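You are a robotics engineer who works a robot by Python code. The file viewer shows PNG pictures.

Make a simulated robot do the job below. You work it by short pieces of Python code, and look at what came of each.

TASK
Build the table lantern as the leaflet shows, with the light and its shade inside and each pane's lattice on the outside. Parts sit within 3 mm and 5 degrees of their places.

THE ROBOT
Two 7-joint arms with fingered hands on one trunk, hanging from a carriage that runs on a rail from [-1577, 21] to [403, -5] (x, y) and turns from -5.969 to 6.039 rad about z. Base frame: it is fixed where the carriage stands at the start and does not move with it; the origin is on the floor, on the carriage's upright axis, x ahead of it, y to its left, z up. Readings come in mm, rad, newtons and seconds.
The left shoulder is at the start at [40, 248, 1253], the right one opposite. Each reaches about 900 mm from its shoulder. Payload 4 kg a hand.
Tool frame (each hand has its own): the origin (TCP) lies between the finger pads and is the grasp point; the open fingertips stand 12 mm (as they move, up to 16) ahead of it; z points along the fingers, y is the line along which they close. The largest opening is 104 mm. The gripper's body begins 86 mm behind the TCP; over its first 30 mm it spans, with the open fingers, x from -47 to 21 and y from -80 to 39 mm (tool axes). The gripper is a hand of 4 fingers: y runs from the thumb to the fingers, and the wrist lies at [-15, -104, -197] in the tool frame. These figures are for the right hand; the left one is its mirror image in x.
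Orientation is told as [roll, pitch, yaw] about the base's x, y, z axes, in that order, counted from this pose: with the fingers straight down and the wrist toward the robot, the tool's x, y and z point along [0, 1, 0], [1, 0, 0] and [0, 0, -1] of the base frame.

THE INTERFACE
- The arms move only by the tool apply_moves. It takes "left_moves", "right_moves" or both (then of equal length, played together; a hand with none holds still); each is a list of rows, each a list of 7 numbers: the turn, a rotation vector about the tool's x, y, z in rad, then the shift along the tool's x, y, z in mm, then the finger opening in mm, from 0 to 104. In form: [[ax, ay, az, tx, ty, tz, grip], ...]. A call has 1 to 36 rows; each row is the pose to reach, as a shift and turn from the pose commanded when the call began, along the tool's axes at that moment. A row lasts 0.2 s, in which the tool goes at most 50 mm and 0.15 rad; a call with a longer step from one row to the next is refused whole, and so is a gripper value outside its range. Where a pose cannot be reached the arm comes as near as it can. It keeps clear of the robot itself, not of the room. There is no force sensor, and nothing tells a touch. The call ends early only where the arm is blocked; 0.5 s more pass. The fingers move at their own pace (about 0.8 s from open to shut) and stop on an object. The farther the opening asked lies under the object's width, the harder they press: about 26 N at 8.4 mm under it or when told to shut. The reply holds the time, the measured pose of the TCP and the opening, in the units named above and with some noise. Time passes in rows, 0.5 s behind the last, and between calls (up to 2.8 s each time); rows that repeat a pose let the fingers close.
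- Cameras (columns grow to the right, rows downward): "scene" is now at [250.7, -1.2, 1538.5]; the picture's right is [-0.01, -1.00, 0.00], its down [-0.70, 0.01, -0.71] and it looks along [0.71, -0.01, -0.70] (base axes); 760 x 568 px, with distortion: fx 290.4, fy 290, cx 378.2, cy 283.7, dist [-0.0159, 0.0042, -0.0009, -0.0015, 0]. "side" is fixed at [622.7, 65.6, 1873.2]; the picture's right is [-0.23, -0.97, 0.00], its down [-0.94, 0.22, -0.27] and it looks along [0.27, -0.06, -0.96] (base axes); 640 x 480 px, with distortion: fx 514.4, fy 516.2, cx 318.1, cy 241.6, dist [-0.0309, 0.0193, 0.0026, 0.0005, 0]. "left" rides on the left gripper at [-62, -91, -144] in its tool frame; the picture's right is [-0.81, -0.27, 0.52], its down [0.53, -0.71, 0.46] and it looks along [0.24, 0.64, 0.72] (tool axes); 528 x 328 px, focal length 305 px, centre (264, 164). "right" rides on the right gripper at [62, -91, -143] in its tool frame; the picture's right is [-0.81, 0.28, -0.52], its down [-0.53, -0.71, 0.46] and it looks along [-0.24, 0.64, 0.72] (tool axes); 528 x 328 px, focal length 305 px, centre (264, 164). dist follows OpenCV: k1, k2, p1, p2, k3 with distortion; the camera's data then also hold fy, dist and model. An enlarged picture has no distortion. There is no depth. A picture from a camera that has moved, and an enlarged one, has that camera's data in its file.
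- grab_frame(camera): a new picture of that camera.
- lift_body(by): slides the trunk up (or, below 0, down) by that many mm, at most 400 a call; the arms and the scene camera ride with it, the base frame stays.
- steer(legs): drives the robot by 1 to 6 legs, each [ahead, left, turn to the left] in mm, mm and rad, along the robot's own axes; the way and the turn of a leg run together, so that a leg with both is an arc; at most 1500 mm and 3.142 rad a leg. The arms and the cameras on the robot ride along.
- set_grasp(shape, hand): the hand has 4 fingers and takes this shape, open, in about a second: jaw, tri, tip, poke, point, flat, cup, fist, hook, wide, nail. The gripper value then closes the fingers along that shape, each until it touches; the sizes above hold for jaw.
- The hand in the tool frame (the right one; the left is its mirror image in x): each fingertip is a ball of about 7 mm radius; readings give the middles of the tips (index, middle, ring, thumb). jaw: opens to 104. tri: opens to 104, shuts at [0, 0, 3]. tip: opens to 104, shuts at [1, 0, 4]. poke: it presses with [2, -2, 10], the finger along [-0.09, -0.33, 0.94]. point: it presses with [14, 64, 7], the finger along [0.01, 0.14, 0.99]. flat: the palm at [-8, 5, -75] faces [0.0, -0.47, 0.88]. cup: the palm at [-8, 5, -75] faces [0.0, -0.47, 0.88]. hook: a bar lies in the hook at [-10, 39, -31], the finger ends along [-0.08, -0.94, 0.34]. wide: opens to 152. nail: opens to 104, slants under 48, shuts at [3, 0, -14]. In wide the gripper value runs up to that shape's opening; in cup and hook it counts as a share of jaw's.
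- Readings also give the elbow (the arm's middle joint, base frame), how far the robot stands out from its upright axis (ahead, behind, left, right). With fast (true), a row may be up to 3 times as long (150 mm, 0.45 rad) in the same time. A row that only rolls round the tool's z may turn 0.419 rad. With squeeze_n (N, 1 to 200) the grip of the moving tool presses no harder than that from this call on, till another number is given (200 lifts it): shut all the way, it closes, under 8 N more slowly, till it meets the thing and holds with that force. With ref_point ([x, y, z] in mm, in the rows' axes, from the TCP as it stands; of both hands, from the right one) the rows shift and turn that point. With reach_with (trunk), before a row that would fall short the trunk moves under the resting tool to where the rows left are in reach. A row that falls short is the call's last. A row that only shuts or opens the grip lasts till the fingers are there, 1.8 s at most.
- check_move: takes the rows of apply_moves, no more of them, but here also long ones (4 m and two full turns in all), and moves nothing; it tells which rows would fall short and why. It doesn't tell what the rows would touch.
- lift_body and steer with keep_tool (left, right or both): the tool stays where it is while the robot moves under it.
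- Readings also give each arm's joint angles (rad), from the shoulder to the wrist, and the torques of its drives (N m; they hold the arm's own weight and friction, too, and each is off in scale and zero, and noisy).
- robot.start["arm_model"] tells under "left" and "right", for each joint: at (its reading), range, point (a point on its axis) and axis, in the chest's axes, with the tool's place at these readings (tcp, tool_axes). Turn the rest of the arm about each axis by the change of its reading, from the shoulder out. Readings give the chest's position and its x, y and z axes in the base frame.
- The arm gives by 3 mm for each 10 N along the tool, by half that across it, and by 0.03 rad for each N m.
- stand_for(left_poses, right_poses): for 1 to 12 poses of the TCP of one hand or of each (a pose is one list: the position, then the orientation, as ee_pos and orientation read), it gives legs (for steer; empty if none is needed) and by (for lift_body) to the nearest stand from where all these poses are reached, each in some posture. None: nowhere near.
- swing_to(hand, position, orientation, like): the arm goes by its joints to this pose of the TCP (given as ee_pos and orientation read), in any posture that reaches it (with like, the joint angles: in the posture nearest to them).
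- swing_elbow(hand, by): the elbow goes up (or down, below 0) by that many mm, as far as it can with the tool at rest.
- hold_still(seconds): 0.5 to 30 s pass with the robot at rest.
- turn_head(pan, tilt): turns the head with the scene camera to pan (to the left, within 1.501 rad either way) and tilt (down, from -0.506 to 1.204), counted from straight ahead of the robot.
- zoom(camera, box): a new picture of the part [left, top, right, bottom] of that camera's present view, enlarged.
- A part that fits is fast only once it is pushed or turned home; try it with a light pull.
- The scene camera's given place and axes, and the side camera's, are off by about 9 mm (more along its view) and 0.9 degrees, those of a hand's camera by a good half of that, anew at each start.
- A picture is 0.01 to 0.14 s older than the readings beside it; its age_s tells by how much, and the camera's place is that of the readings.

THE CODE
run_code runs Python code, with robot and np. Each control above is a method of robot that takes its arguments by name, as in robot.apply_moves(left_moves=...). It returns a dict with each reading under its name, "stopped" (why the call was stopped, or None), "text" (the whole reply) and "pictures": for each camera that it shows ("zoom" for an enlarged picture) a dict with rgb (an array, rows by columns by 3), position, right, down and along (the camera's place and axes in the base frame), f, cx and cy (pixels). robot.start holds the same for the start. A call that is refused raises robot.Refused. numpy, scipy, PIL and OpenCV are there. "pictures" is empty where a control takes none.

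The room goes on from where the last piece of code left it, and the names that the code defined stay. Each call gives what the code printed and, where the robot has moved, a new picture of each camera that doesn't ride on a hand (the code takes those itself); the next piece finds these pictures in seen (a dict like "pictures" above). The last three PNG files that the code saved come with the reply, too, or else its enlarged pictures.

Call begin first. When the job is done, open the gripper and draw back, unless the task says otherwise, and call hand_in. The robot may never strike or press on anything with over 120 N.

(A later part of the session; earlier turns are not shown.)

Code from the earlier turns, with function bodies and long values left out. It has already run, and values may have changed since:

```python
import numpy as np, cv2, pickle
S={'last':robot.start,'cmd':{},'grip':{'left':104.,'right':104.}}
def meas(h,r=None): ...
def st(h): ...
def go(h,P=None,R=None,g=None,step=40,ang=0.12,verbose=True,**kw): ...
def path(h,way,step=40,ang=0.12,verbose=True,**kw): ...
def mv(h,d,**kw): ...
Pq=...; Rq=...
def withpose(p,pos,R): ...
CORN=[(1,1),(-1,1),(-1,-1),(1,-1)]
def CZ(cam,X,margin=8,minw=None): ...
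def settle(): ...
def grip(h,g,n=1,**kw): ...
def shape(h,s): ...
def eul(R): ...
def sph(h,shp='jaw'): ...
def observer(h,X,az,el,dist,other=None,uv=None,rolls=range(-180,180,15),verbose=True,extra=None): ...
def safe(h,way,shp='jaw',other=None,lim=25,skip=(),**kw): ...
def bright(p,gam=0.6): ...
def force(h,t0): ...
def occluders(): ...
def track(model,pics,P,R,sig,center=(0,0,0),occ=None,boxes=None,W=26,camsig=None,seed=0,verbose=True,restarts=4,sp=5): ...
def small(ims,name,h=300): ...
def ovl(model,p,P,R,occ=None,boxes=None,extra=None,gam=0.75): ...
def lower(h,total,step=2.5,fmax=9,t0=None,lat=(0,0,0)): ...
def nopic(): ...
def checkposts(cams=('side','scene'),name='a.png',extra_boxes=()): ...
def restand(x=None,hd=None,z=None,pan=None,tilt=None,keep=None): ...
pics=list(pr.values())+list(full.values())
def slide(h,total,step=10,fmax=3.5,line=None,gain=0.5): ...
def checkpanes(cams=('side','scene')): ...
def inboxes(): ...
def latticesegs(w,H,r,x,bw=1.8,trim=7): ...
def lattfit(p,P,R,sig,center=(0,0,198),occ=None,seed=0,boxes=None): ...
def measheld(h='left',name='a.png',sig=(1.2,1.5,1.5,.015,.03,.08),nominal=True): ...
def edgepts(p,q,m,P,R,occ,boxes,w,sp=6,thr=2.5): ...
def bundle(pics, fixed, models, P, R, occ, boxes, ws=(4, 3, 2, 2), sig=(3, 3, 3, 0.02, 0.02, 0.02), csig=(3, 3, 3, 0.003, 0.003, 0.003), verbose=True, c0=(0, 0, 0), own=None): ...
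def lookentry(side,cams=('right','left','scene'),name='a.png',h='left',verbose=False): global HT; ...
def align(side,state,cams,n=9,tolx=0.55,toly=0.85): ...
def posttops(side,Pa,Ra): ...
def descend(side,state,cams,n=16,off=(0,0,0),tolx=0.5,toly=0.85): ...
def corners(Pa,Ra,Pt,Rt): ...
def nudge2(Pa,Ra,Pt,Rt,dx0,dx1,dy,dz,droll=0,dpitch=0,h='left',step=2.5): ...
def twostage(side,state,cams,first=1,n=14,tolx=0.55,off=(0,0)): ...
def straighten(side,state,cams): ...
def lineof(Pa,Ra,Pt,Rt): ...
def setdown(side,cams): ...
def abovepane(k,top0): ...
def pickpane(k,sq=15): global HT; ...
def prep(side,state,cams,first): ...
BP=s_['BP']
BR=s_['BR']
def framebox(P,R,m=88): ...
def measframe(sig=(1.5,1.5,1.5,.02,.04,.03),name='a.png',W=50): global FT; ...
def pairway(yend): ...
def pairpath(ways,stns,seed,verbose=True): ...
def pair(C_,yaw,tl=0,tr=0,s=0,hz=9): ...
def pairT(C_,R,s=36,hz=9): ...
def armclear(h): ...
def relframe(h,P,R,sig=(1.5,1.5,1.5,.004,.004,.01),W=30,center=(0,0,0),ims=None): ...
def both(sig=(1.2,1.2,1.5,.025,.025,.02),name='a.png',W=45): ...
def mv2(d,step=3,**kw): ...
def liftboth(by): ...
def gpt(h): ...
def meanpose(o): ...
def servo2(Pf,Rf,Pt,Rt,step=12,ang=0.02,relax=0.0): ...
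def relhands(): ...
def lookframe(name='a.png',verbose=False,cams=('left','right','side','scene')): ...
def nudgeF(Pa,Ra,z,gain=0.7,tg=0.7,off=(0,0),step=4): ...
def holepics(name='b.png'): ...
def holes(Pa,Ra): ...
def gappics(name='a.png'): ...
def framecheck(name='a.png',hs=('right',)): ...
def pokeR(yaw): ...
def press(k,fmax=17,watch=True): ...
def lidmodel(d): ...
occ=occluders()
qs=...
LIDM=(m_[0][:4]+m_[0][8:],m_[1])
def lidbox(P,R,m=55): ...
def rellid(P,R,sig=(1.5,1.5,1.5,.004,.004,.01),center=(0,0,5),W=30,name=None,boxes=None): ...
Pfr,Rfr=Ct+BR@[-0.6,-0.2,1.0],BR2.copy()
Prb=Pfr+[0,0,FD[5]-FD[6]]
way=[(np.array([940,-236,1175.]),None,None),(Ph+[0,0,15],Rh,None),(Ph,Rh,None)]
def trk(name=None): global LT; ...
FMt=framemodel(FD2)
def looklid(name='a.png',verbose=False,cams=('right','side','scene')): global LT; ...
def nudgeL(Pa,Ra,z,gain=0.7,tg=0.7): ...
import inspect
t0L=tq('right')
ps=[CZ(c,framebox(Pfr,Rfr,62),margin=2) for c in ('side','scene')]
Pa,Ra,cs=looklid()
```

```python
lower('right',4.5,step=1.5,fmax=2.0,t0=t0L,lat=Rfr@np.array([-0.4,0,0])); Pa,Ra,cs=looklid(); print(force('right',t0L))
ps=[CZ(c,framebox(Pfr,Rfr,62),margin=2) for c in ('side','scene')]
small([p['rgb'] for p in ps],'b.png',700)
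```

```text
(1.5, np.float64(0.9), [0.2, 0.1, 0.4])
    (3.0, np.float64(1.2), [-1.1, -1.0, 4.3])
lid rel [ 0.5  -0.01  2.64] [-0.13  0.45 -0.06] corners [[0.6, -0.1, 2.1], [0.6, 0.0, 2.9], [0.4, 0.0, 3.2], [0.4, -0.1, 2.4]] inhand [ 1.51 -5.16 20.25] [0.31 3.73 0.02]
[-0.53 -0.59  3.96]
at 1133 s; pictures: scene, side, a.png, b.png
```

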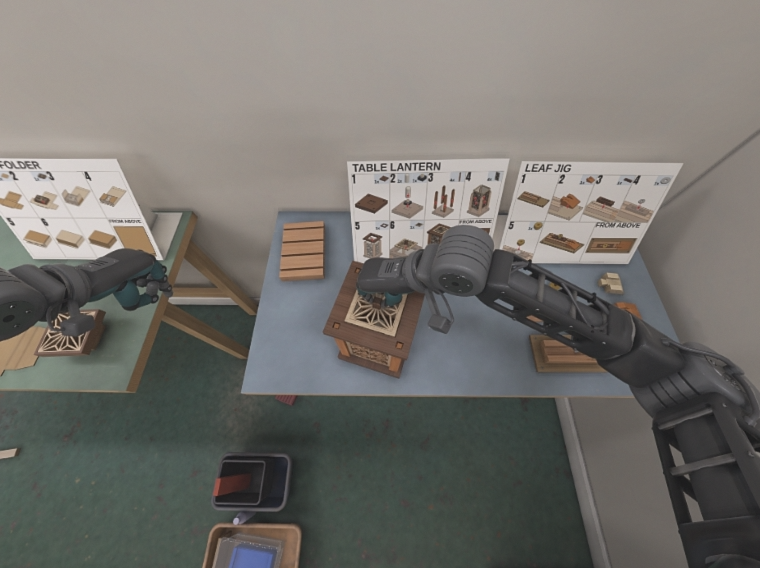

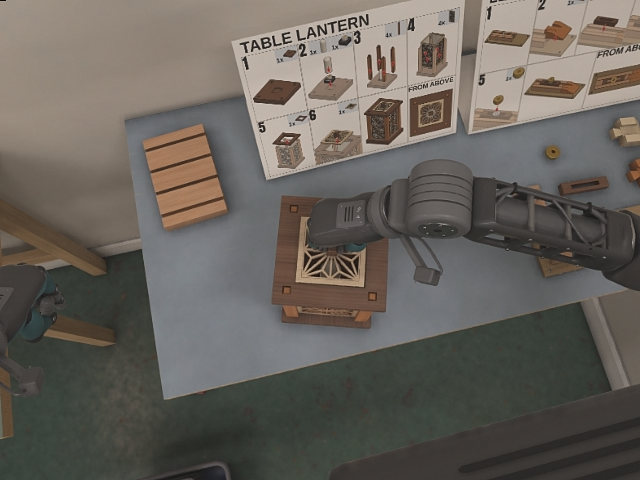

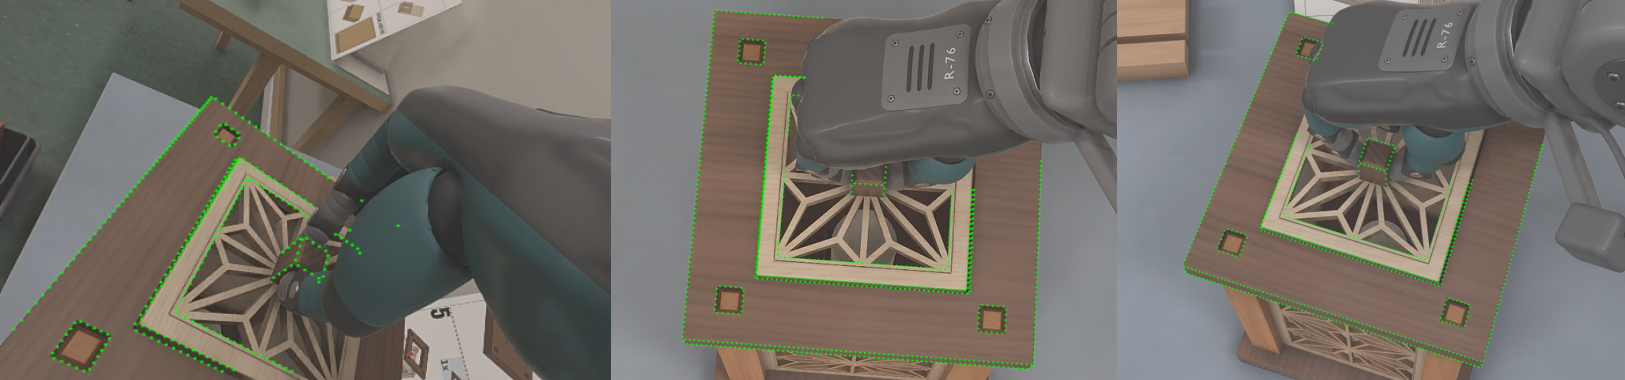

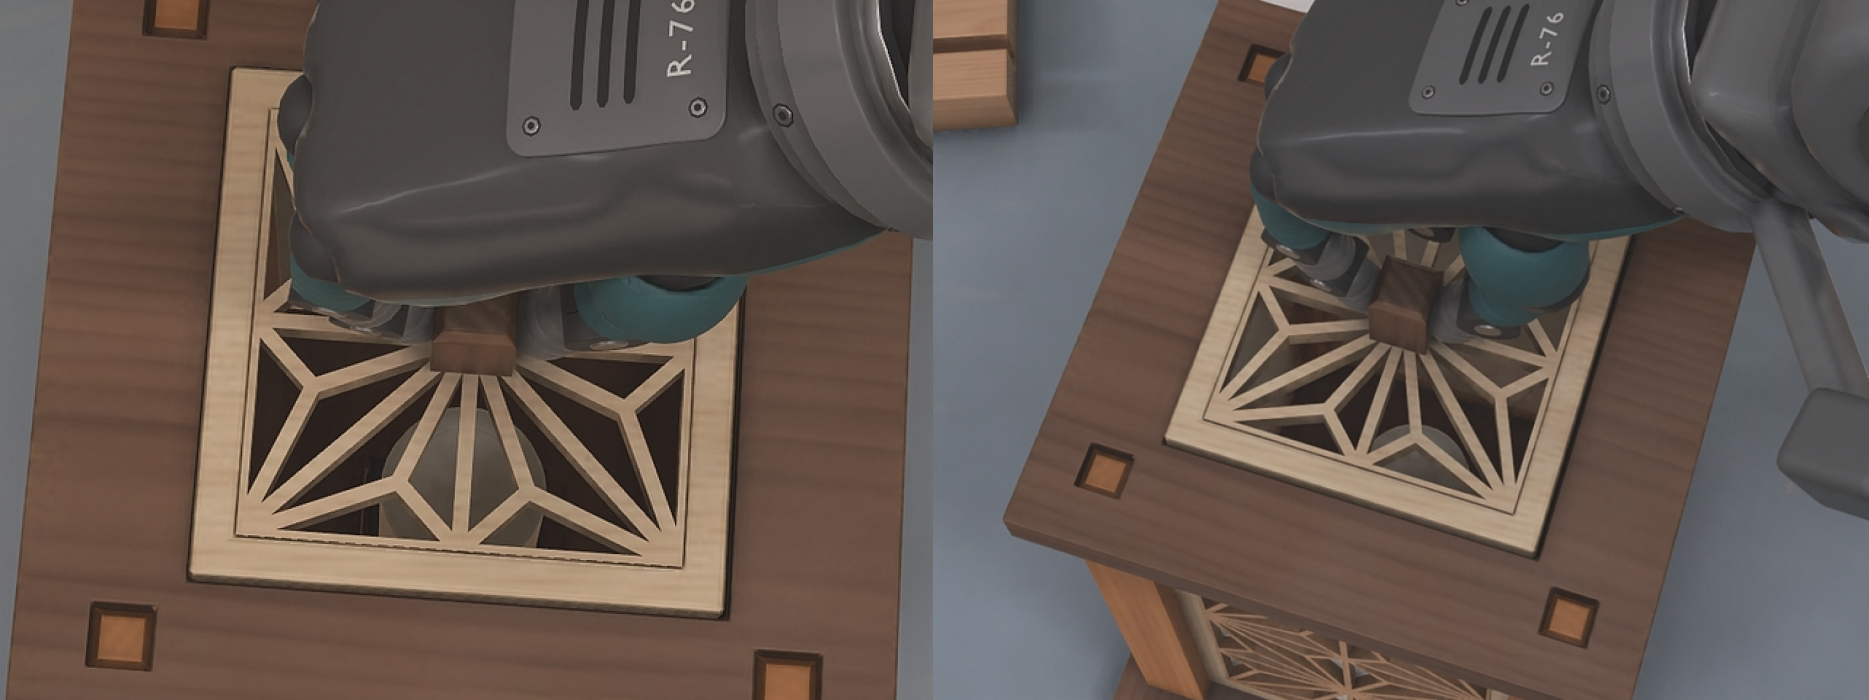

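```python
mv('right',[0,0,0.8],step=1.5,verbose=False)
r=grip('right',14,n=2); print(r.get('right_gripper',None) if isinstance(r,dict) else r)
grip('right',22,n=2); grip('right',34,n=2); settle(); st()
ps=[CZ(c,framebox(Pfr,Rfr,62),margin=2) for c in ('side','scene')]
small([p['rgb'] for p in ps],'b.png',700)
```

```text
None
Traceback (most recent call last):
  File "code230", line 3, in <module>
    grip('right',22,n=2); grip('right',34,n=2); settle(); st()
                                                          ~~^^
TypeError: st() missing 1 required positional argument: 'h'
at 1137 s; pictures: scene, side
```

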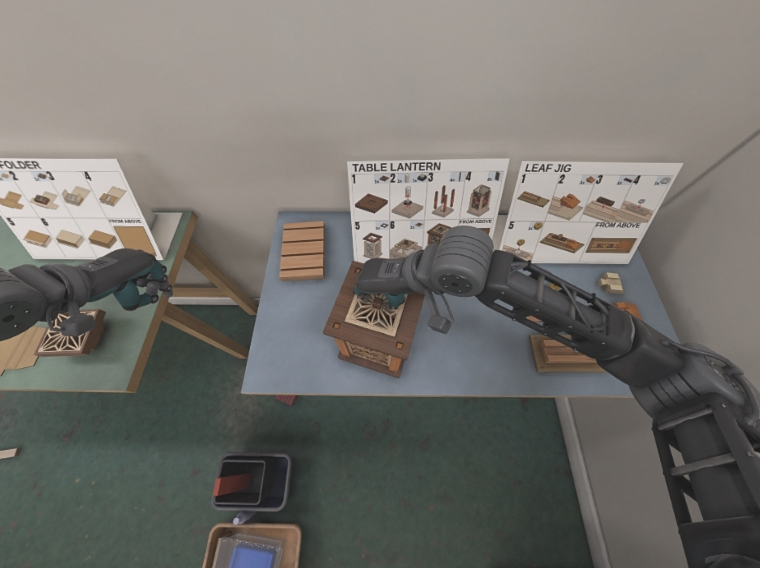

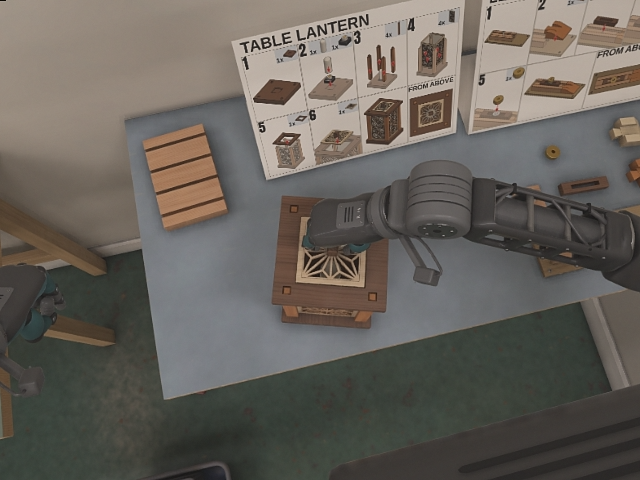

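```python
st('right')
ps=[CZ(c,framebox(Pfr,Rfr,62),margin=2) for c in ('side','scene')]
small([p['rgb'] for p in ps],'b.png',700)
```

```text
right pos [ 811.2   -2.4 1129. ] ori [-0.3 -3.2 71.6] open 32.1 err [ 1.85  2.08 -0.47] [-0.12  0.33 -0.09] q [ 0.92  0.64 -1.09  2.01  1.16 -1.13 -0.07] elb [ 634. -422. 1244.]
at 1137 s; pictures: b.png
```

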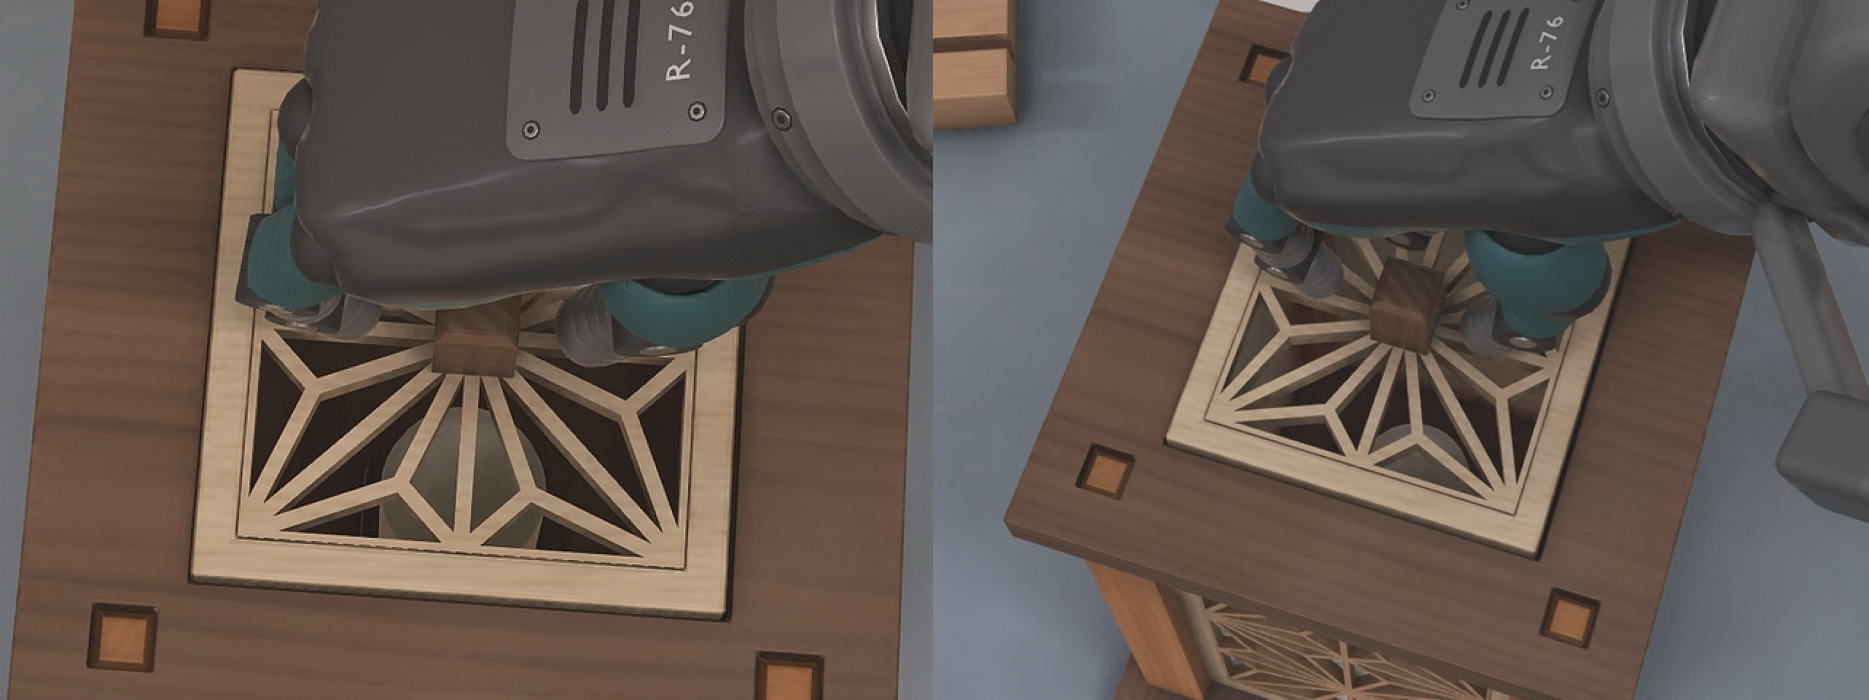

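```python
mv('right',[0,0,32],step=5,verbose=False); mv('right',[0,0,70],step=20,verbose=False)
mv('right',[0,-200,0],step=30,verbose=False); settle(); st('right')
ps=[CZ(c,framebox(Pfr,Rfr,90),margin=4) for c in ('side','scene')]
small([p['rgb'] for p in ps],'b.png',800)
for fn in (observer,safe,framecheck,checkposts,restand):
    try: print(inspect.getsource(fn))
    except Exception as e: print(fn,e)
```

```text
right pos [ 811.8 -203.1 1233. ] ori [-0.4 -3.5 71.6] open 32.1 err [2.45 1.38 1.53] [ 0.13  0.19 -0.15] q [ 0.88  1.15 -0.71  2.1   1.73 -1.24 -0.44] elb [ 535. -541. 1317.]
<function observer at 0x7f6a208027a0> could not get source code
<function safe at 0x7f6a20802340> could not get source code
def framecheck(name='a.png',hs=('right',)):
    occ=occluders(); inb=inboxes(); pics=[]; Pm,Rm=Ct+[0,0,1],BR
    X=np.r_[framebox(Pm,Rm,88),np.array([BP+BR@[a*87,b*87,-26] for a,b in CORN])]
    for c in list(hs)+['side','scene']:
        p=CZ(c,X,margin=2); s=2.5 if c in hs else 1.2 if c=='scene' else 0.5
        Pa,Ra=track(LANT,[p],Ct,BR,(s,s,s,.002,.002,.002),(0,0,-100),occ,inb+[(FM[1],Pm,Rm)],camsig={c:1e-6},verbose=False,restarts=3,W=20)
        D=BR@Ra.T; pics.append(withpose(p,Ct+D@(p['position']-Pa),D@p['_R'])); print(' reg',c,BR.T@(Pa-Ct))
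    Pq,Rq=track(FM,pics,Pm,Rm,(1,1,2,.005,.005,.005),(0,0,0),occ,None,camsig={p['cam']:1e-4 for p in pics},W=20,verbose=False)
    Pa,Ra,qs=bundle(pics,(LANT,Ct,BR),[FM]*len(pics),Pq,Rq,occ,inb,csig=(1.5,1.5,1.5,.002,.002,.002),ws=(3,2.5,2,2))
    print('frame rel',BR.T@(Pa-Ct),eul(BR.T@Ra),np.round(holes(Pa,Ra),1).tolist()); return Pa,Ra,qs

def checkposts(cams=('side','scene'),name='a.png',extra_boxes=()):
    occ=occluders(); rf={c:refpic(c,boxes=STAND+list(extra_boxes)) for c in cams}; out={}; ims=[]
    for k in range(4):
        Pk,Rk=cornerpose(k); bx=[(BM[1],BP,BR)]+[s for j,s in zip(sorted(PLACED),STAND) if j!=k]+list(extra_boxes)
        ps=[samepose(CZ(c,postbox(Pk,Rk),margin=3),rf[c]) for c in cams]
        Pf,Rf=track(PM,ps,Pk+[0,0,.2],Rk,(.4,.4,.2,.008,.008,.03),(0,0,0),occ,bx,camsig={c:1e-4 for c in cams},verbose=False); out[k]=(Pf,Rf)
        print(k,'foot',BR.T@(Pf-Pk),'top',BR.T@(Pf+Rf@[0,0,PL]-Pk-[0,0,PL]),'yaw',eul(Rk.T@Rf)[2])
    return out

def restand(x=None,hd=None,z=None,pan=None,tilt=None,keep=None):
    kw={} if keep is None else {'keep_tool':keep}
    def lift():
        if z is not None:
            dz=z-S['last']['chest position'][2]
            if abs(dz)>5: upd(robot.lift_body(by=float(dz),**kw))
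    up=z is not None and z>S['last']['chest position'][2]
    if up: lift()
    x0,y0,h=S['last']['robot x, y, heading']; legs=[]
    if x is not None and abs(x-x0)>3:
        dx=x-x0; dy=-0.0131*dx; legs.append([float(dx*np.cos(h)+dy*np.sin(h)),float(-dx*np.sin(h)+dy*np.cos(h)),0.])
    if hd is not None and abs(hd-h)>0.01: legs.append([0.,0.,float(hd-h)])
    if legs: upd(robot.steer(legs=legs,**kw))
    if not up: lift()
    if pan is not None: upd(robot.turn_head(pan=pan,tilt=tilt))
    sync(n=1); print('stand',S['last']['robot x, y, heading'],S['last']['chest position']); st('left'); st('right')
at 1142 s; pictures: scene, side
```

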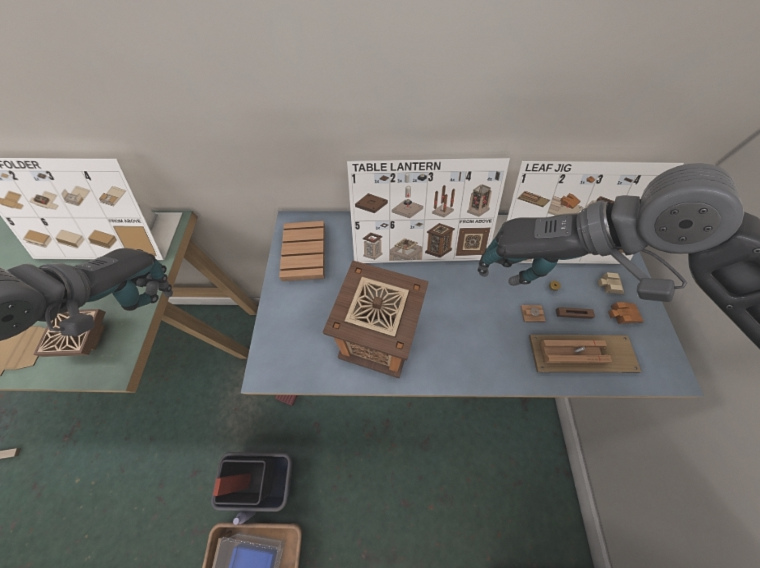

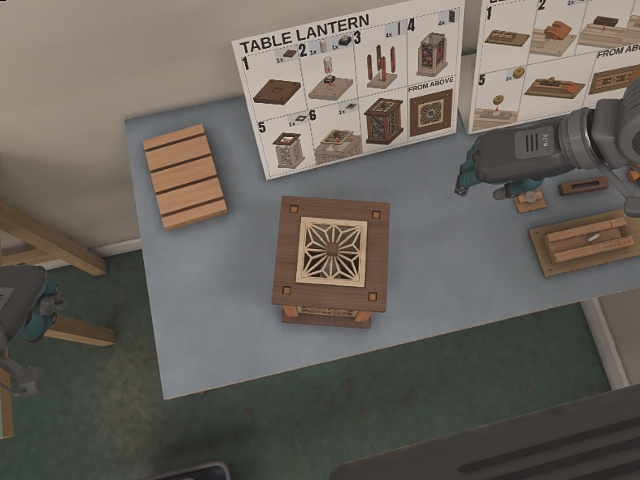

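```python
ps=[CZ(c,framebox(Pfr,Rfr,95),margin=6) for c in ('side','scene')]
small([p['rgb'] for p in ps],'fin1.png',800)
z1=robot.zoom(camera='side',box=[355,55,465,150])['pictures']['zoom']['rgb']
z2=robot.zoom(camera='side',box=[260,95,370,180])['pictures']['zoom']['rgb']
small([z1,z2],'fin2.png',700)
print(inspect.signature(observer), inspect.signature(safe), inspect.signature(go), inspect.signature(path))
```

```text
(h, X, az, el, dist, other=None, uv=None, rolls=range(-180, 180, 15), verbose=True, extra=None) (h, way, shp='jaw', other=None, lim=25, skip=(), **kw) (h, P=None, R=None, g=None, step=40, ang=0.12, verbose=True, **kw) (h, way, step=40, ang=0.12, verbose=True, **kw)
at 1142 s; pictures: fin2.png
```

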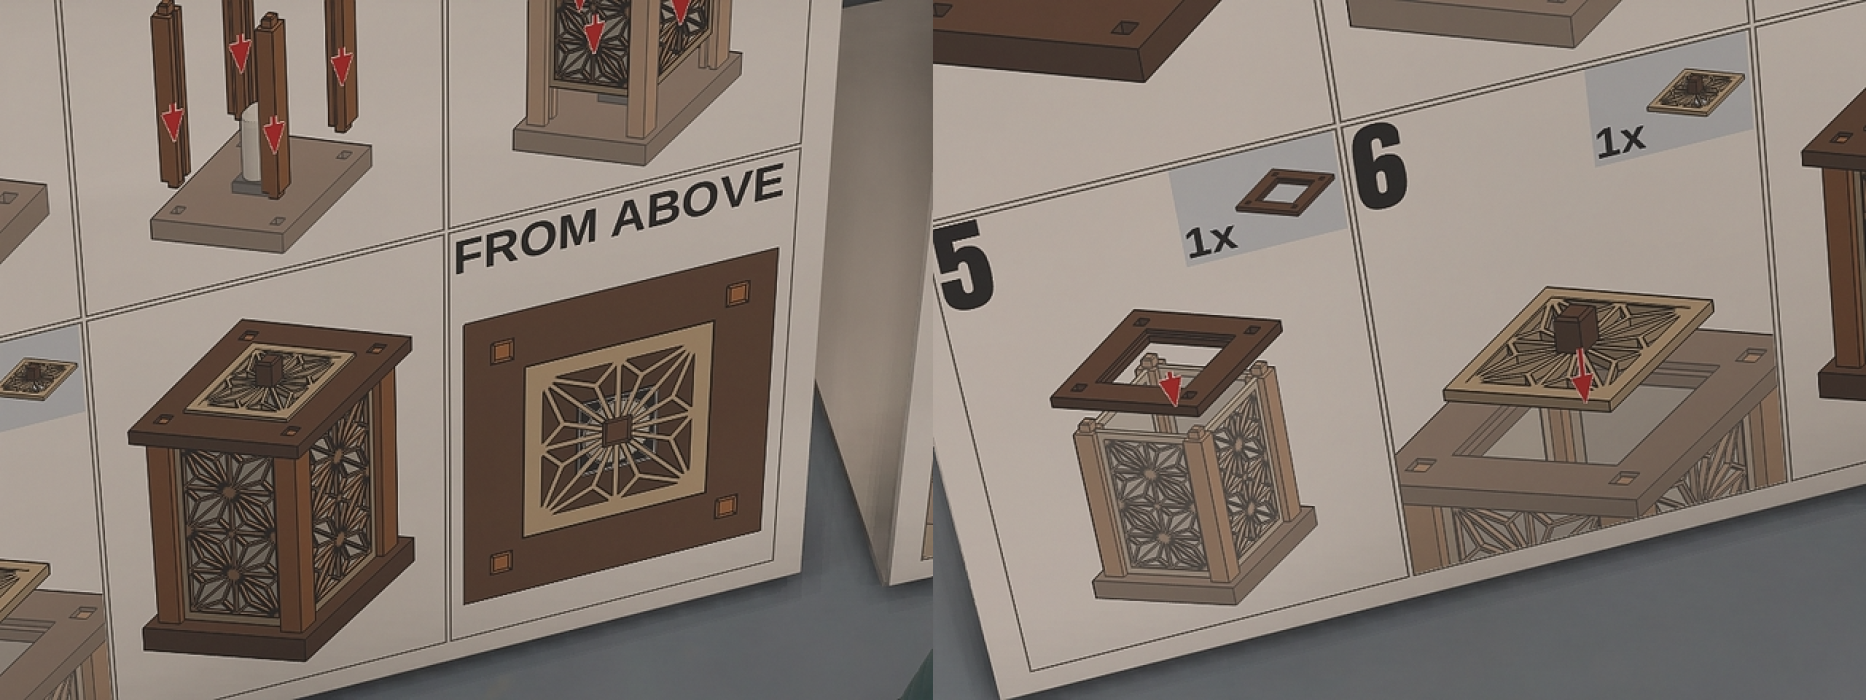

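```python
small([p['rgb'] for p in ps],'fin3.png',640)
for az in (-108,-150,-60):
    try:
        print(az, observer('right',Prb+[0,0,-15],az,8,330,other=sph('left',*meas('left')) if False else None))
    except Exception as e: print(az,'ERR',e)
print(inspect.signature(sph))
```

```text
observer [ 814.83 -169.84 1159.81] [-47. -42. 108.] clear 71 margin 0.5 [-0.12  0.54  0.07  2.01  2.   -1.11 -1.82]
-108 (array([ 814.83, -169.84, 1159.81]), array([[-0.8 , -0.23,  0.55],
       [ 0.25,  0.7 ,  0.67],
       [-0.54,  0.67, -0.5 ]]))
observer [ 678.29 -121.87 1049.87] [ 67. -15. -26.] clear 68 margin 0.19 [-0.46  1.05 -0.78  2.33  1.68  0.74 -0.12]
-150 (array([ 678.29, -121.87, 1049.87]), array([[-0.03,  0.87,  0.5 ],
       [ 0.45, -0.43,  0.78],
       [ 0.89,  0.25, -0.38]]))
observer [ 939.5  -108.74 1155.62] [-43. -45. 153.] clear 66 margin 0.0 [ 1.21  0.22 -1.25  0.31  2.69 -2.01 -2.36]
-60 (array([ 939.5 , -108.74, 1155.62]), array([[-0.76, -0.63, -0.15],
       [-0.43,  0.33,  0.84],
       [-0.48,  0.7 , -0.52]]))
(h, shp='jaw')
at 1142 s; pictures: fin3.png
```

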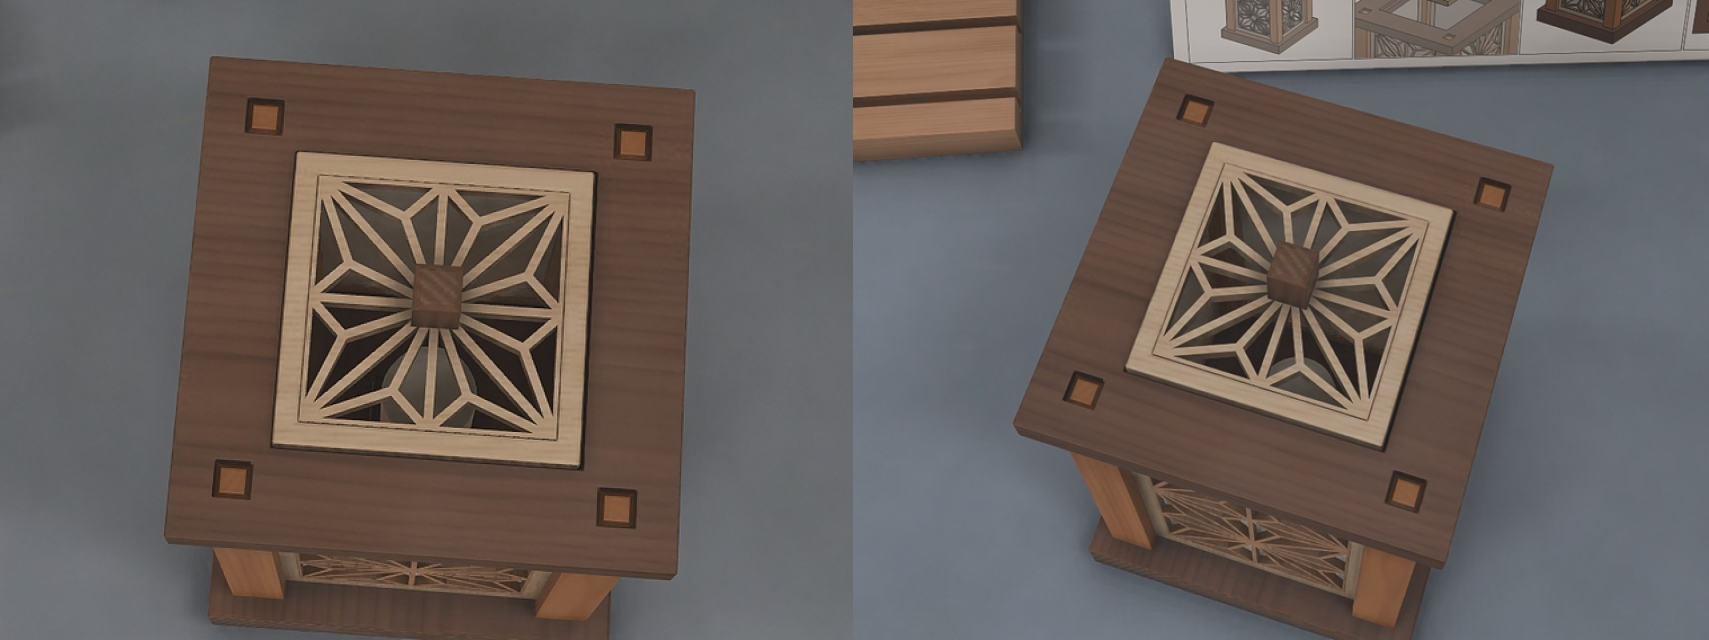

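```python
Po,Ro=observer('right',Prb+[0,0,-15],-108,8,370,other=sph('left','poke'))
Pc,Rc,gc=S['cmd']['right']
way=[(np.array([Po[0],Po[1]-10,1235.]),Ro,gc),(Po,Ro,gc)]
try:
    print(safe('right',way,'tip',other=sph('left','poke')))
except Exception as e:
    import traceback; traceback.print_exc()
nopic()
```

```text
Traceback (most recent call last):
  File "code235", line 1, in <module>
    Po,Ro=observer('right',Prb+[0,0,-15],-108,8,370,other=sph('left','poke'))
                                                          ~~~^^^^^^^^^^^^^^^
  File "code40", line 23, in sph
    def sph(h,shp='jaw'): return handspheres(h,*meas(h),S['grip'][h],shp)+armspheres(h,qnow(h))
                                 ~~~~~~~~~~~^^^^^^^^^^^^^^^^^^^^^^^^^^^^^
KeyError: 'poke'
at 1142 s; pictures: none, as the robot has not moved
```

```python
shape('left','jaw'); shape('right','jaw'); settle(); st('left'); st('right')
Po,Ro=observer('right',Prb+[0,0,-15],-108,8,380,other=sph('left','jaw'))
Pc,Rc,gc=S['cmd']['right']
way=[(np.array([Po[0],Po[1]-10,1235.]),Ro,gc),(Po,Ro,gc)]
try:
    print(safe('right',way,'jaw',other=sph('left','jaw')))
except Exception as e:
    import traceback; traceback.print_exc()
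nopic()
```

```text
left pos [ 810.8  384.2 1169.1] ori [ -0.2   0.1 -13.2] open 97.1 err [0. 0. 0.] [ 0. -0. -0.] q [ 1.83  1.71 -1.91  2.21  1.29 -0.91  0.35] elb [ 392.  566. 1384.]
right pos [ 811.8 -202.9 1233. ] ori [-0.4 -3.5 71.6] open 97.9 err [2.45 1.58 1.53] [ 0.13  0.19 -0.15] q [ 0.88  1.15 -0.71  2.1   1.73 -1.24 -0.44] elb [ 535. -541. 1317.]
observer [ 812.96 -226.44 1131.95] [ -5. -52.  73.] clear 99 margin 0.63 [-0.14  0.57  0.15  1.88  2.07 -1.16 -1.41]
Traceback (most recent call last):
  File "code236", line 3, in <module>
    Pc,Rc,gc=S['cmd']['right']
    ^^^^^^^^
ValueError: not enough values to unpack (expected 3, got 2)
at 1145 s; pictures: scene, side
```

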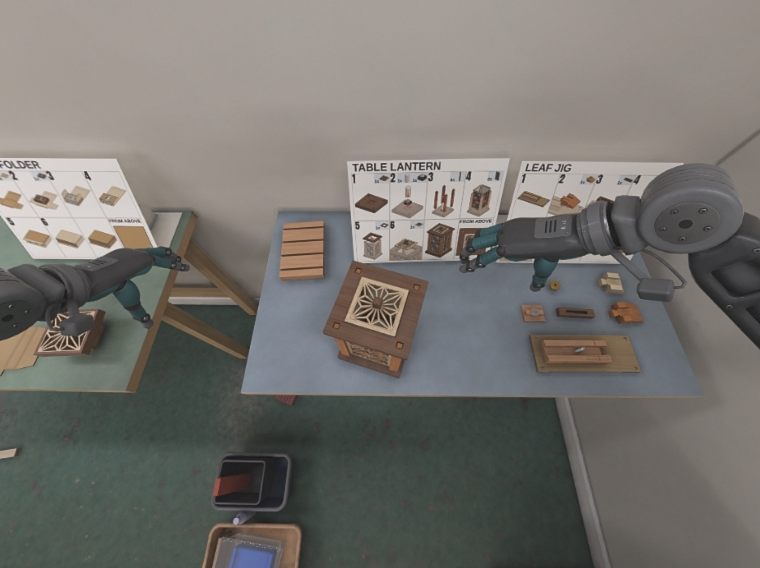

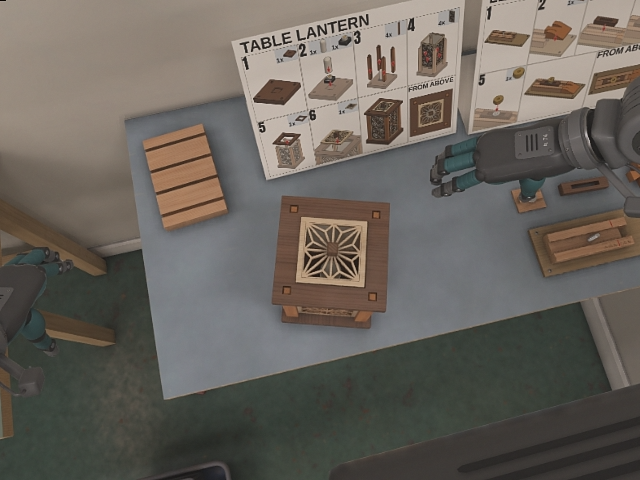

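```python
gc=S['grip']['right']; print(gc)
way=[(np.array([Po[0],Po[1]-10,1225.]),Ro,gc),(Po,Ro,gc)]
try:
    print(safe('right',way,'jaw',other=sph('left','jaw')))
except Exception as e:
    import traceback; traceback.print_exc()
nopic()
```

```text
104.0
path {} 0.0 every row is in reach
right pos [ 812.2 -222.6 1132.2] ori [ -5.2 -52.4  72.4] open 97.9 err [-0.76  3.84  0.25] [ 0.1   0.05 -0.08] q [-0.17  0.92 -0.07  1.89  2.46 -0.9  -1.65] elb [ 399. -515. 1200.]
{'stopped': None, 'text': "time_s: 1150.0\nleft_ee_pos: [810.9, 384.0, 1169.1]\nleft_orientation: [-0.003, 0.001, -0.231]\nleft_opening: 97.1\nleft_shape: jaw\nleft_fingertips: [[-6.6, 56.9, 3.5], [11.8, 59.4, 4.0], [28.1, 60.1, 0.2], [-0.2, -59.6, 2.2]]\nleft_joint angles: [1.831, 1.71, -1.915, 2.21, 1.285, -0.908, 0.354]\nleft_joint torques: [7.53, -2.53, 7.88, 2.25, -0.01, 0.83, -0.02]\nleft_elbow: [392.4, 569.2, 1388.4]\nright_ee_pos: [812.2, -222.6, 1132.2]\nright_orientation: [-0.091, -0.914, 1.264]\nright_opening: 97.9\nright_shape: jaw\nright_fingertips: [[5.9, 56.1, 3.3], [-10.9, 58.7, 3.7], [-26.8, 58.9, -0.8], [-0.5, -59.6, 2.5]]\nright_joint angles: [-0.173, 0.918, -0.066, 1.89, 2.456, -0.901, -1.649]\nright_joint torques: [6.08, 9.27, 4.91, 4.9, 0.57, 0.06, -0.12]\nright_elbow: [398.8, -515.0, 1200.0]\nright joints allow a turn about the tool's z of: [1.745, -2.269]\ntrunk travel left (down, up): [-522.0, 241.0]\nrobot x, y, heading: [367.6, -4.1, -0.001]\nstands out: [525.0, 94.0, 643.0, 584.0]\nchest position: [363.8, -5.4, 1399.9]\nchest axes: [[1.0, -0.0012, 0.0001], [0.0012, 1.0, -0.0002], [-0.0001, 0.0002, 1.0]]\nhead pan, tilt: [0.002, 1.101]", 'time_s': 1150.0, 'left_ee_pos': [810.9, 384.0, 1169.1], 'left_orientation': [-0.003, 0.001, -0.231], 'left_opening': 97.1, 'left_shape': 'jaw',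 'left_fingertips': [[-6.6, 56.9, 3.5], [11.8, 59.4, 4.0], [28.1, 60.1, 0.2], [-0.2, -59.6, 2.2]], 'left_joint angles': [1.831, 1.71, -1.915, 2.21, 1.285, -0.908, 0.354], 'left_joint torques': [7.53, -2.53, 7.88, 2.25, -0.01, 0.83, -0.02], 'left_elbow': [392.4, 569.2, 1388.4], 'right_ee_pos': [812.2, -222.6, 1132.2], 'right_orientation': [-0.091, -0.914, 1.264], 'right_opening': 97.9, 'right_shape': 'jaw', 'right_fingertips': [[5.9, 56.1, 3.3], [-10.9, 58.7, 3.7], [-26.8, 58.9, -0.8], [-0.5, -59.6, 2.5]], 'right_joint angles': [-0.173, 0.918, -0.066, 1.89, 2.456, -0.901, -1.649], 'right_joint torques': [6.08, 9.27, 4.91, 4.9, 0.57, 0.06, -0.12], 'right_elbow': [398.8, -515.0, 1200.0], "right joints allow a turn about the tool's z of": [1.745, -2.269], 'trunk travel left (down, up)': [-522.0, 241.0], 'robot x, y, heading': [367.6, -4.1, -0.001], 'stands out': [525.0, 94.0, 643.0, 584.0], 'chest position': [363.8, -5.4, 1399.9], 'chest axes': [[1.0, -0.0012, 0.0001], [0.0012, 1.0, -0.0002], [-0.0001, 0.0002, 1.0]], 'head pan, tilt': [0.002, 1.101], 'pictures': {}}
at 1150 s; pictures: scene, side, n.png
```

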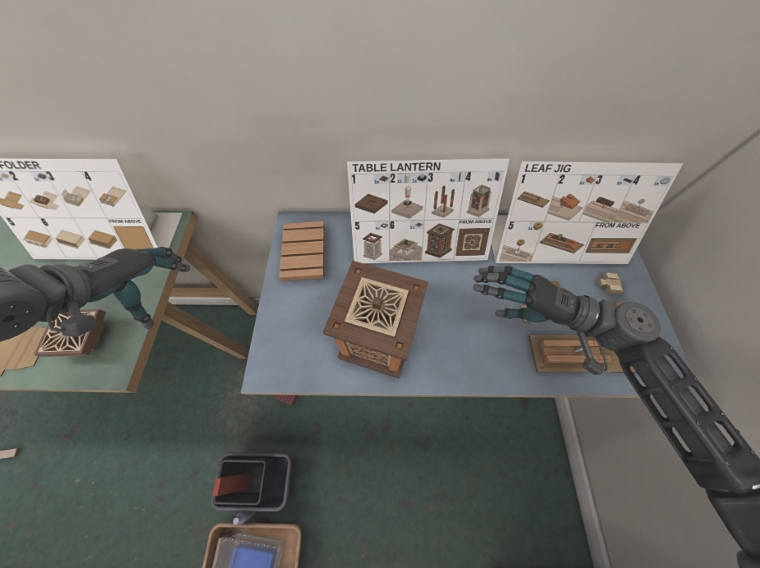

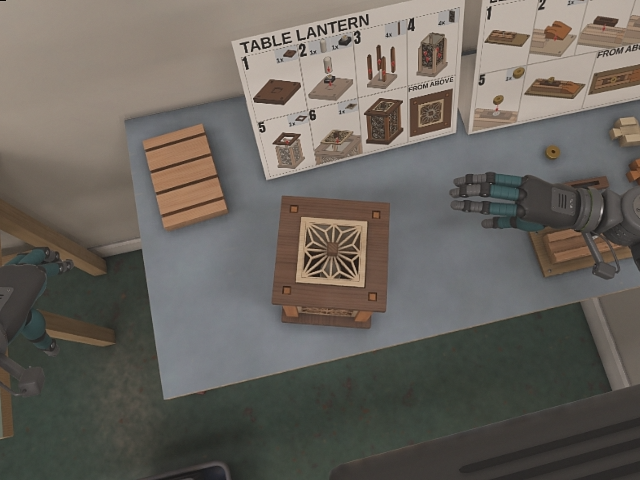

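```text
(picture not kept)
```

```python
settle()
p1=CZ('right',framebox(Pfr,Rfr,85),margin=12)
p0=robot.grab_frame(camera='right')['pictures']['right']['rgb']
from PIL import Image
Image.fromarray(p1['rgb']).save('low1.png'); Image.fromarray(p0).resize((1056,656)).save('low0.png'); print(p1['rgb'].shape)
```

```text
(328, 528, 3)
at 1154 s; pictures: scene, side, low1.png, low0.png
```

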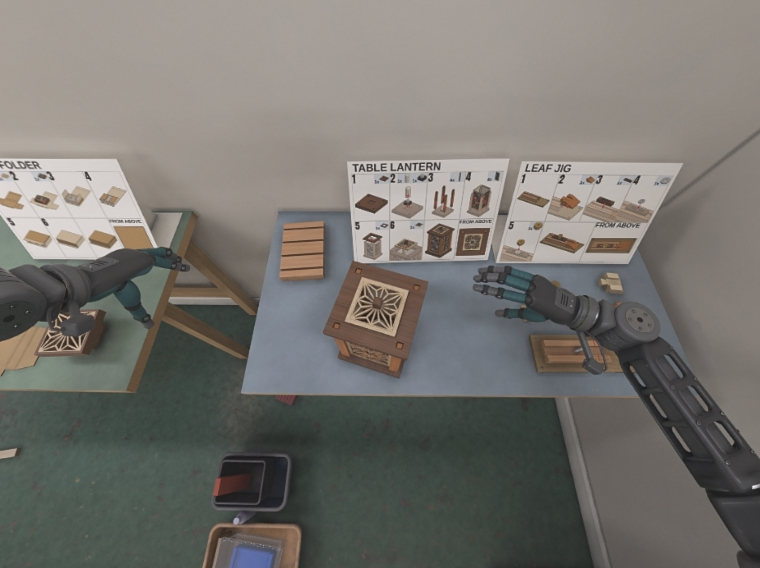

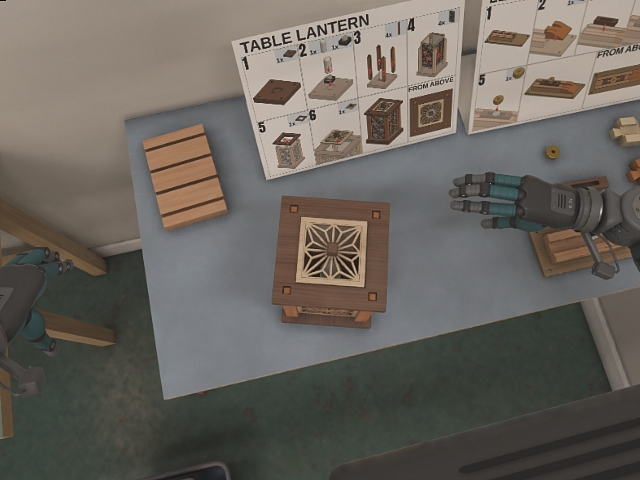

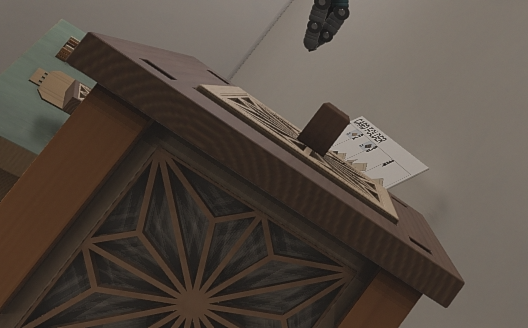

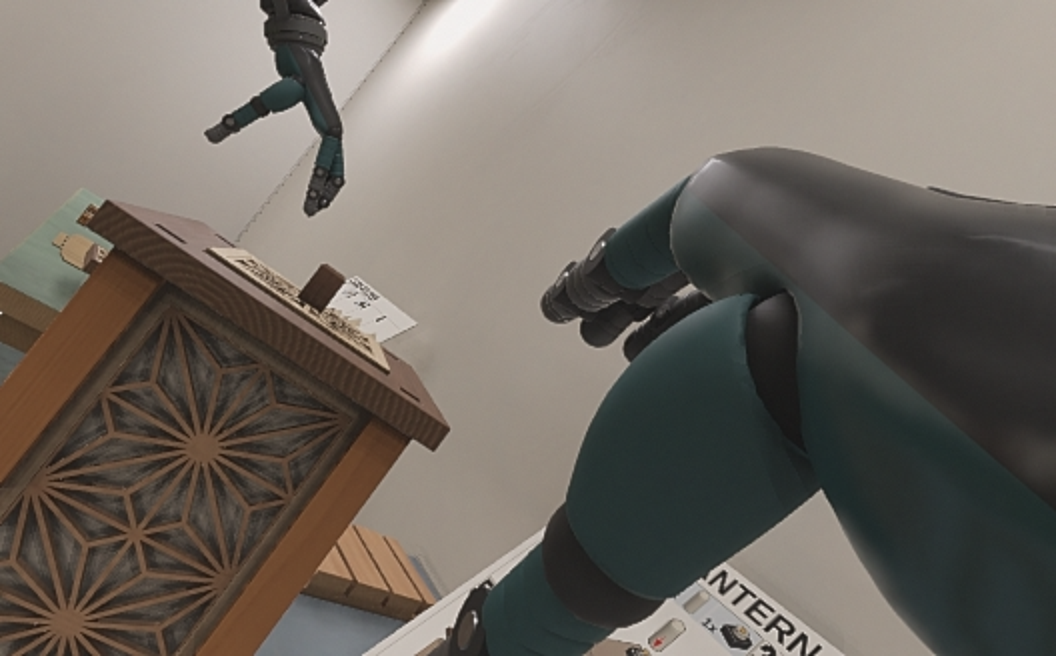

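```python
ims=[]
for b in ([95,112,145,150],[165,160,215,198]):
    ims.append(bright(robot.zoom(camera='right',box=b)['pictures']['zoom']['rgb']))
ims.append(robot.zoom(camera='side',box=[364,92,410,124])['pictures']['zoom']['rgb'])
small(ims,'c1.png',380)
occ=occluders()
pics=[]
Pq,Rq=Prb+[0,0,2.3],Rfr
fatL=[((-54,-54,-1),(54,54,7))]
for c in ('right','side','scene'):
    p=CZ(c,framebox(Pfr,Rfr,87),margin=2); s={'right':3,'scene':1.5,'side':0.7}[c]
    Pa_,Ra_=track(FMt,[p],Pfr,Rfr,(s,s,s,.002,.002,.003),(0,0,10),occ,[(fatL,Pq,Rq)],camsig={c:1e-6},verbose=False,restarts=3,W=20)
    D=Rfr@Ra_.T; pics.append(withpose(p,Pfr+D@(p['position']-Pa_),D@p['_R'])); print(c,Rfr.T@(Pa_-Pfr),eul(Rfr.T@Ra_))
Pq,Rq=track(LIDM,pics,Pq,Rq,(.6,.6,1.5,.008,.008,.01),(0,0,12),occ,None,camsig={c:1e-4 for c in ('right','side','scene')},W=24,verbose=False,restarts=3)
Pa,Ra,qs=bundle(pics,(FMt,Pfr,Rfr),[LIDM]*len(pics),Pq,Rq,occ,[],csig=(1.5,1.5,1.5,.002,.002,.002),verbose=False,ws=(3,2.5,2,2))
print('lid rel',Rfr.T@(Pa-Prb),eul(Rfr.T@Ra))
small([ovl(FMt,dict(p,rgb=ovl(LIDM,p,Pa,Ra,occ)),Pfr,Rfr,occ,[(LIDM[1],Pa,Ra)],gam=1) for p in qs],'c2.png',380)
```

```text
Traceback (most recent call last):
  File "code239", line 3, in <module>
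    ims.append(bright(robot.zoom(camera='right',box=b)['pictures']['zoom']['rgb']))
               ~~~~~~^^^^^^^^^^^^^^^^^^^^^^^^^^^^^^^^^^^^^^^^^^^^^^^^^^^^^^^^^^^^^
  File "code44", line 15, in bright
    q=dict(p); q['rgb']=(255*(p['rgb']/255.)**gam).astype(np.uint8); return q
ValueError: dictionary update sequence element #0 has length 528; 2 is required
at 1156 s; pictures: 4492_zoom.png
```

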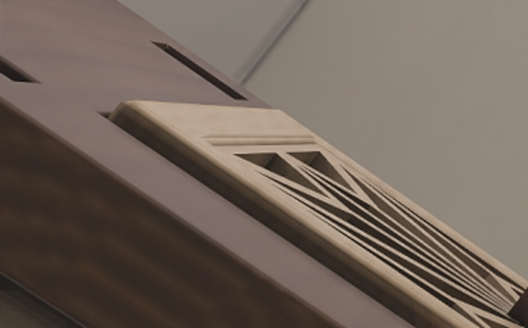

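```python
ims=[]
for b in ([95,112,145,150],[165,160,215,198]):
    ims.append(bright(robot.zoom(camera='right',box=b)['pictures']['zoom'])['rgb'])
ims.append(robot.zoom(camera='side',box=[364,92,410,124])['pictures']['zoom']['rgb'])
small(ims,'c1.png',380)
occ=occluders()
pics=[]
Pq,Rq=Prb+[0,0,2.3],Rfr
fatL=[((-54,-54,-1),(54,54,7))]
for c in ('right','side','scene'):
    p=CZ(c,framebox(Pfr,Rfr,87),margin=2); s={'right':3,'scene':1.5,'side':0.7}[c]
    Pa_,Ra_=track(FMt,[p],Pfr,Rfr,(s,s,s,.002,.002,.003),(0,0,10),occ,[(fatL,Pq,Rq)],camsig={c:1e-6},verbose=False,restarts=3,W=20)
    D=Rfr@Ra_.T; pics.append(withpose(p,Pfr+D@(p['position']-Pa_),D@p['_R'])); print(c,Rfr.T@(Pa_-Pfr),eul(Rfr.T@Ra_))
Pq,Rq=track(LIDM,pics,Pq,Rq,(.6,.6,1.5,.008,.008,.01),(0,0,12),occ,None,camsig={c:1e-4 for c in ('right','side','scene')},W=24,verbose=False,restarts=3)
Pa,Ra,qs=bundle(pics,(FMt,Pfr,Rfr),[LIDM]*len(pics),Pq,Rq,occ,[],csig=(1.5,1.5,1.5,.002,.002,.002),verbose=False,ws=(3,2.5,2,2))
print('lid rel',Rfr.T@(Pa-Prb),eul(Rfr.T@Ra))
small([ovl(FMt,dict(p,rgb=ovl(LIDM,p,Pa,Ra,occ)),Pfr,Rfr,occ,[(LIDM[1],Pa,Ra)],gam=1) for p in qs],'c2.png',380)
```

```text
right [-4.22 -0.96 -0.38] [ 0.37 -0.17  0.09]
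side [-0.1   0.65  2.49] [ 0.18 -0.01 -0.  ]
scene [0.39 0.1  1.51] [ 0.23 -0.05  0.15]
lid rel [ 0.52 -0.01  2.28] [ 0.05  0.37 -0.04]
at 1161 s; pictures: c1.png, c2.png
```

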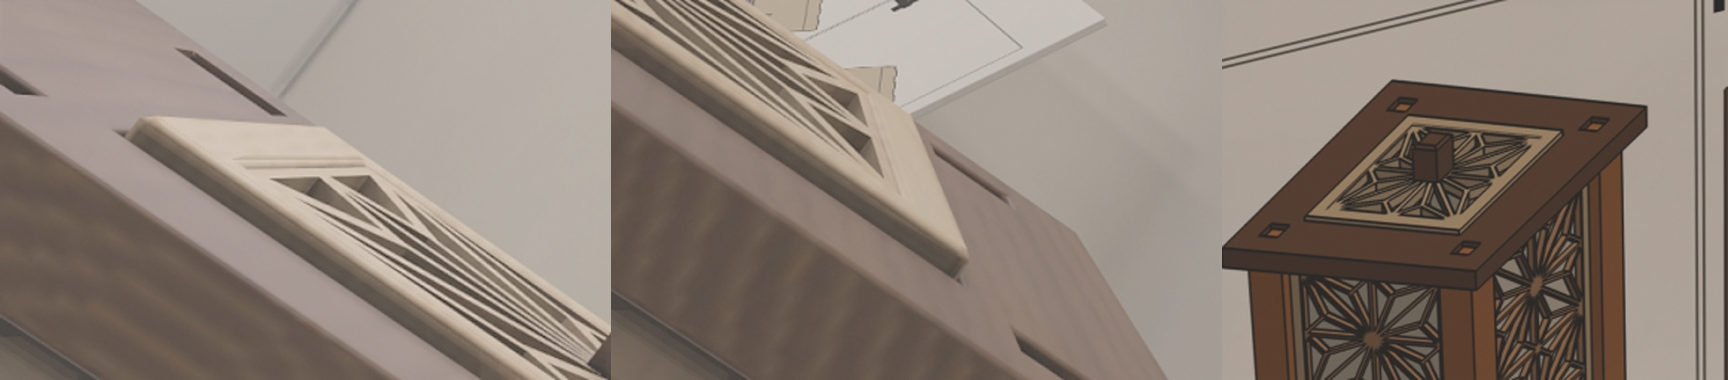

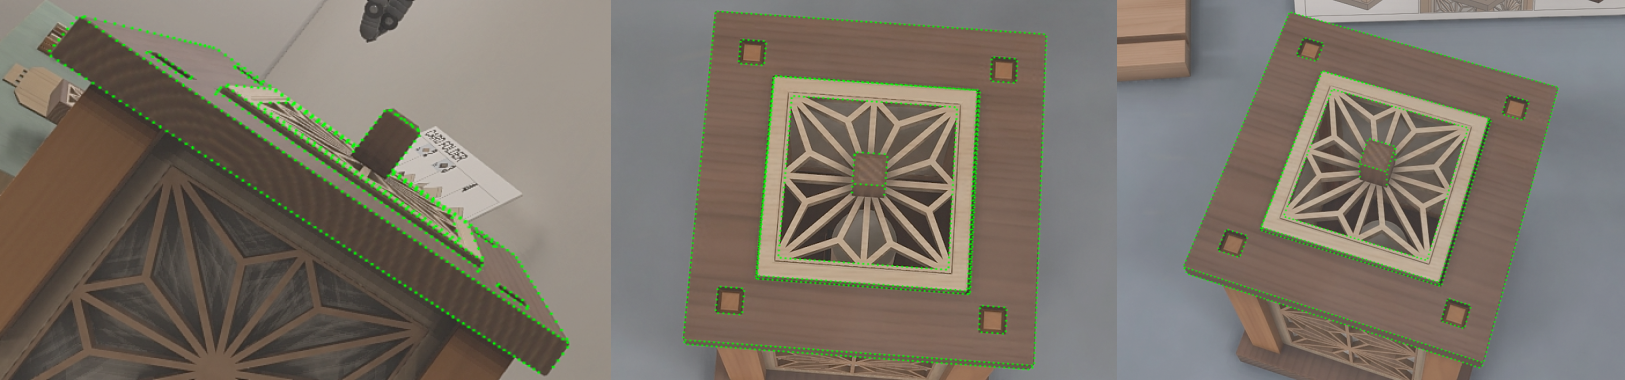

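```python
try:
    Pf_,Rf_,qs=framecheck()
except Exception as e:
    import traceback; traceback.print_exc()
ims=[]
for b in ([40,105,110,160],[160,185,230,240]):
    ims.append(bright(robot.zoom(camera='right',box=b)['pictures']['zoom'])['rgb'])
small(ims,'c1.png',420)
X=np.array([BP+BR@[a*87,b*87,z] for a,b in CORN for z in (-26,250)])
p=CZ('scene',X,margin=4); small([bright(p)['rgb']],'c2.png',700)
```

```text
reg right [ 0.02 -2.81  3.03]
 reg side [-0.29 -0.25 -0.08]
 reg scene [ 0.24  0.6  -0.14]
  bundle [('right', 148, 1.03, 138, 0.34), ('side', 735, 0.49, 201, 0.23), ('scene', 700, 0.21, 237, 0.19)]
frame rel [-0.89 -0.22  2.81] [-0.23  0.25 -0.05] [[-0.8, -0.3, 2.3], [-0.8, -0.2, 2.8], [-0.9, -0.2, 3.3], [-0.9, -0.3, 2.8]]
at 1169 s; pictures: c1.png, c2.png
```

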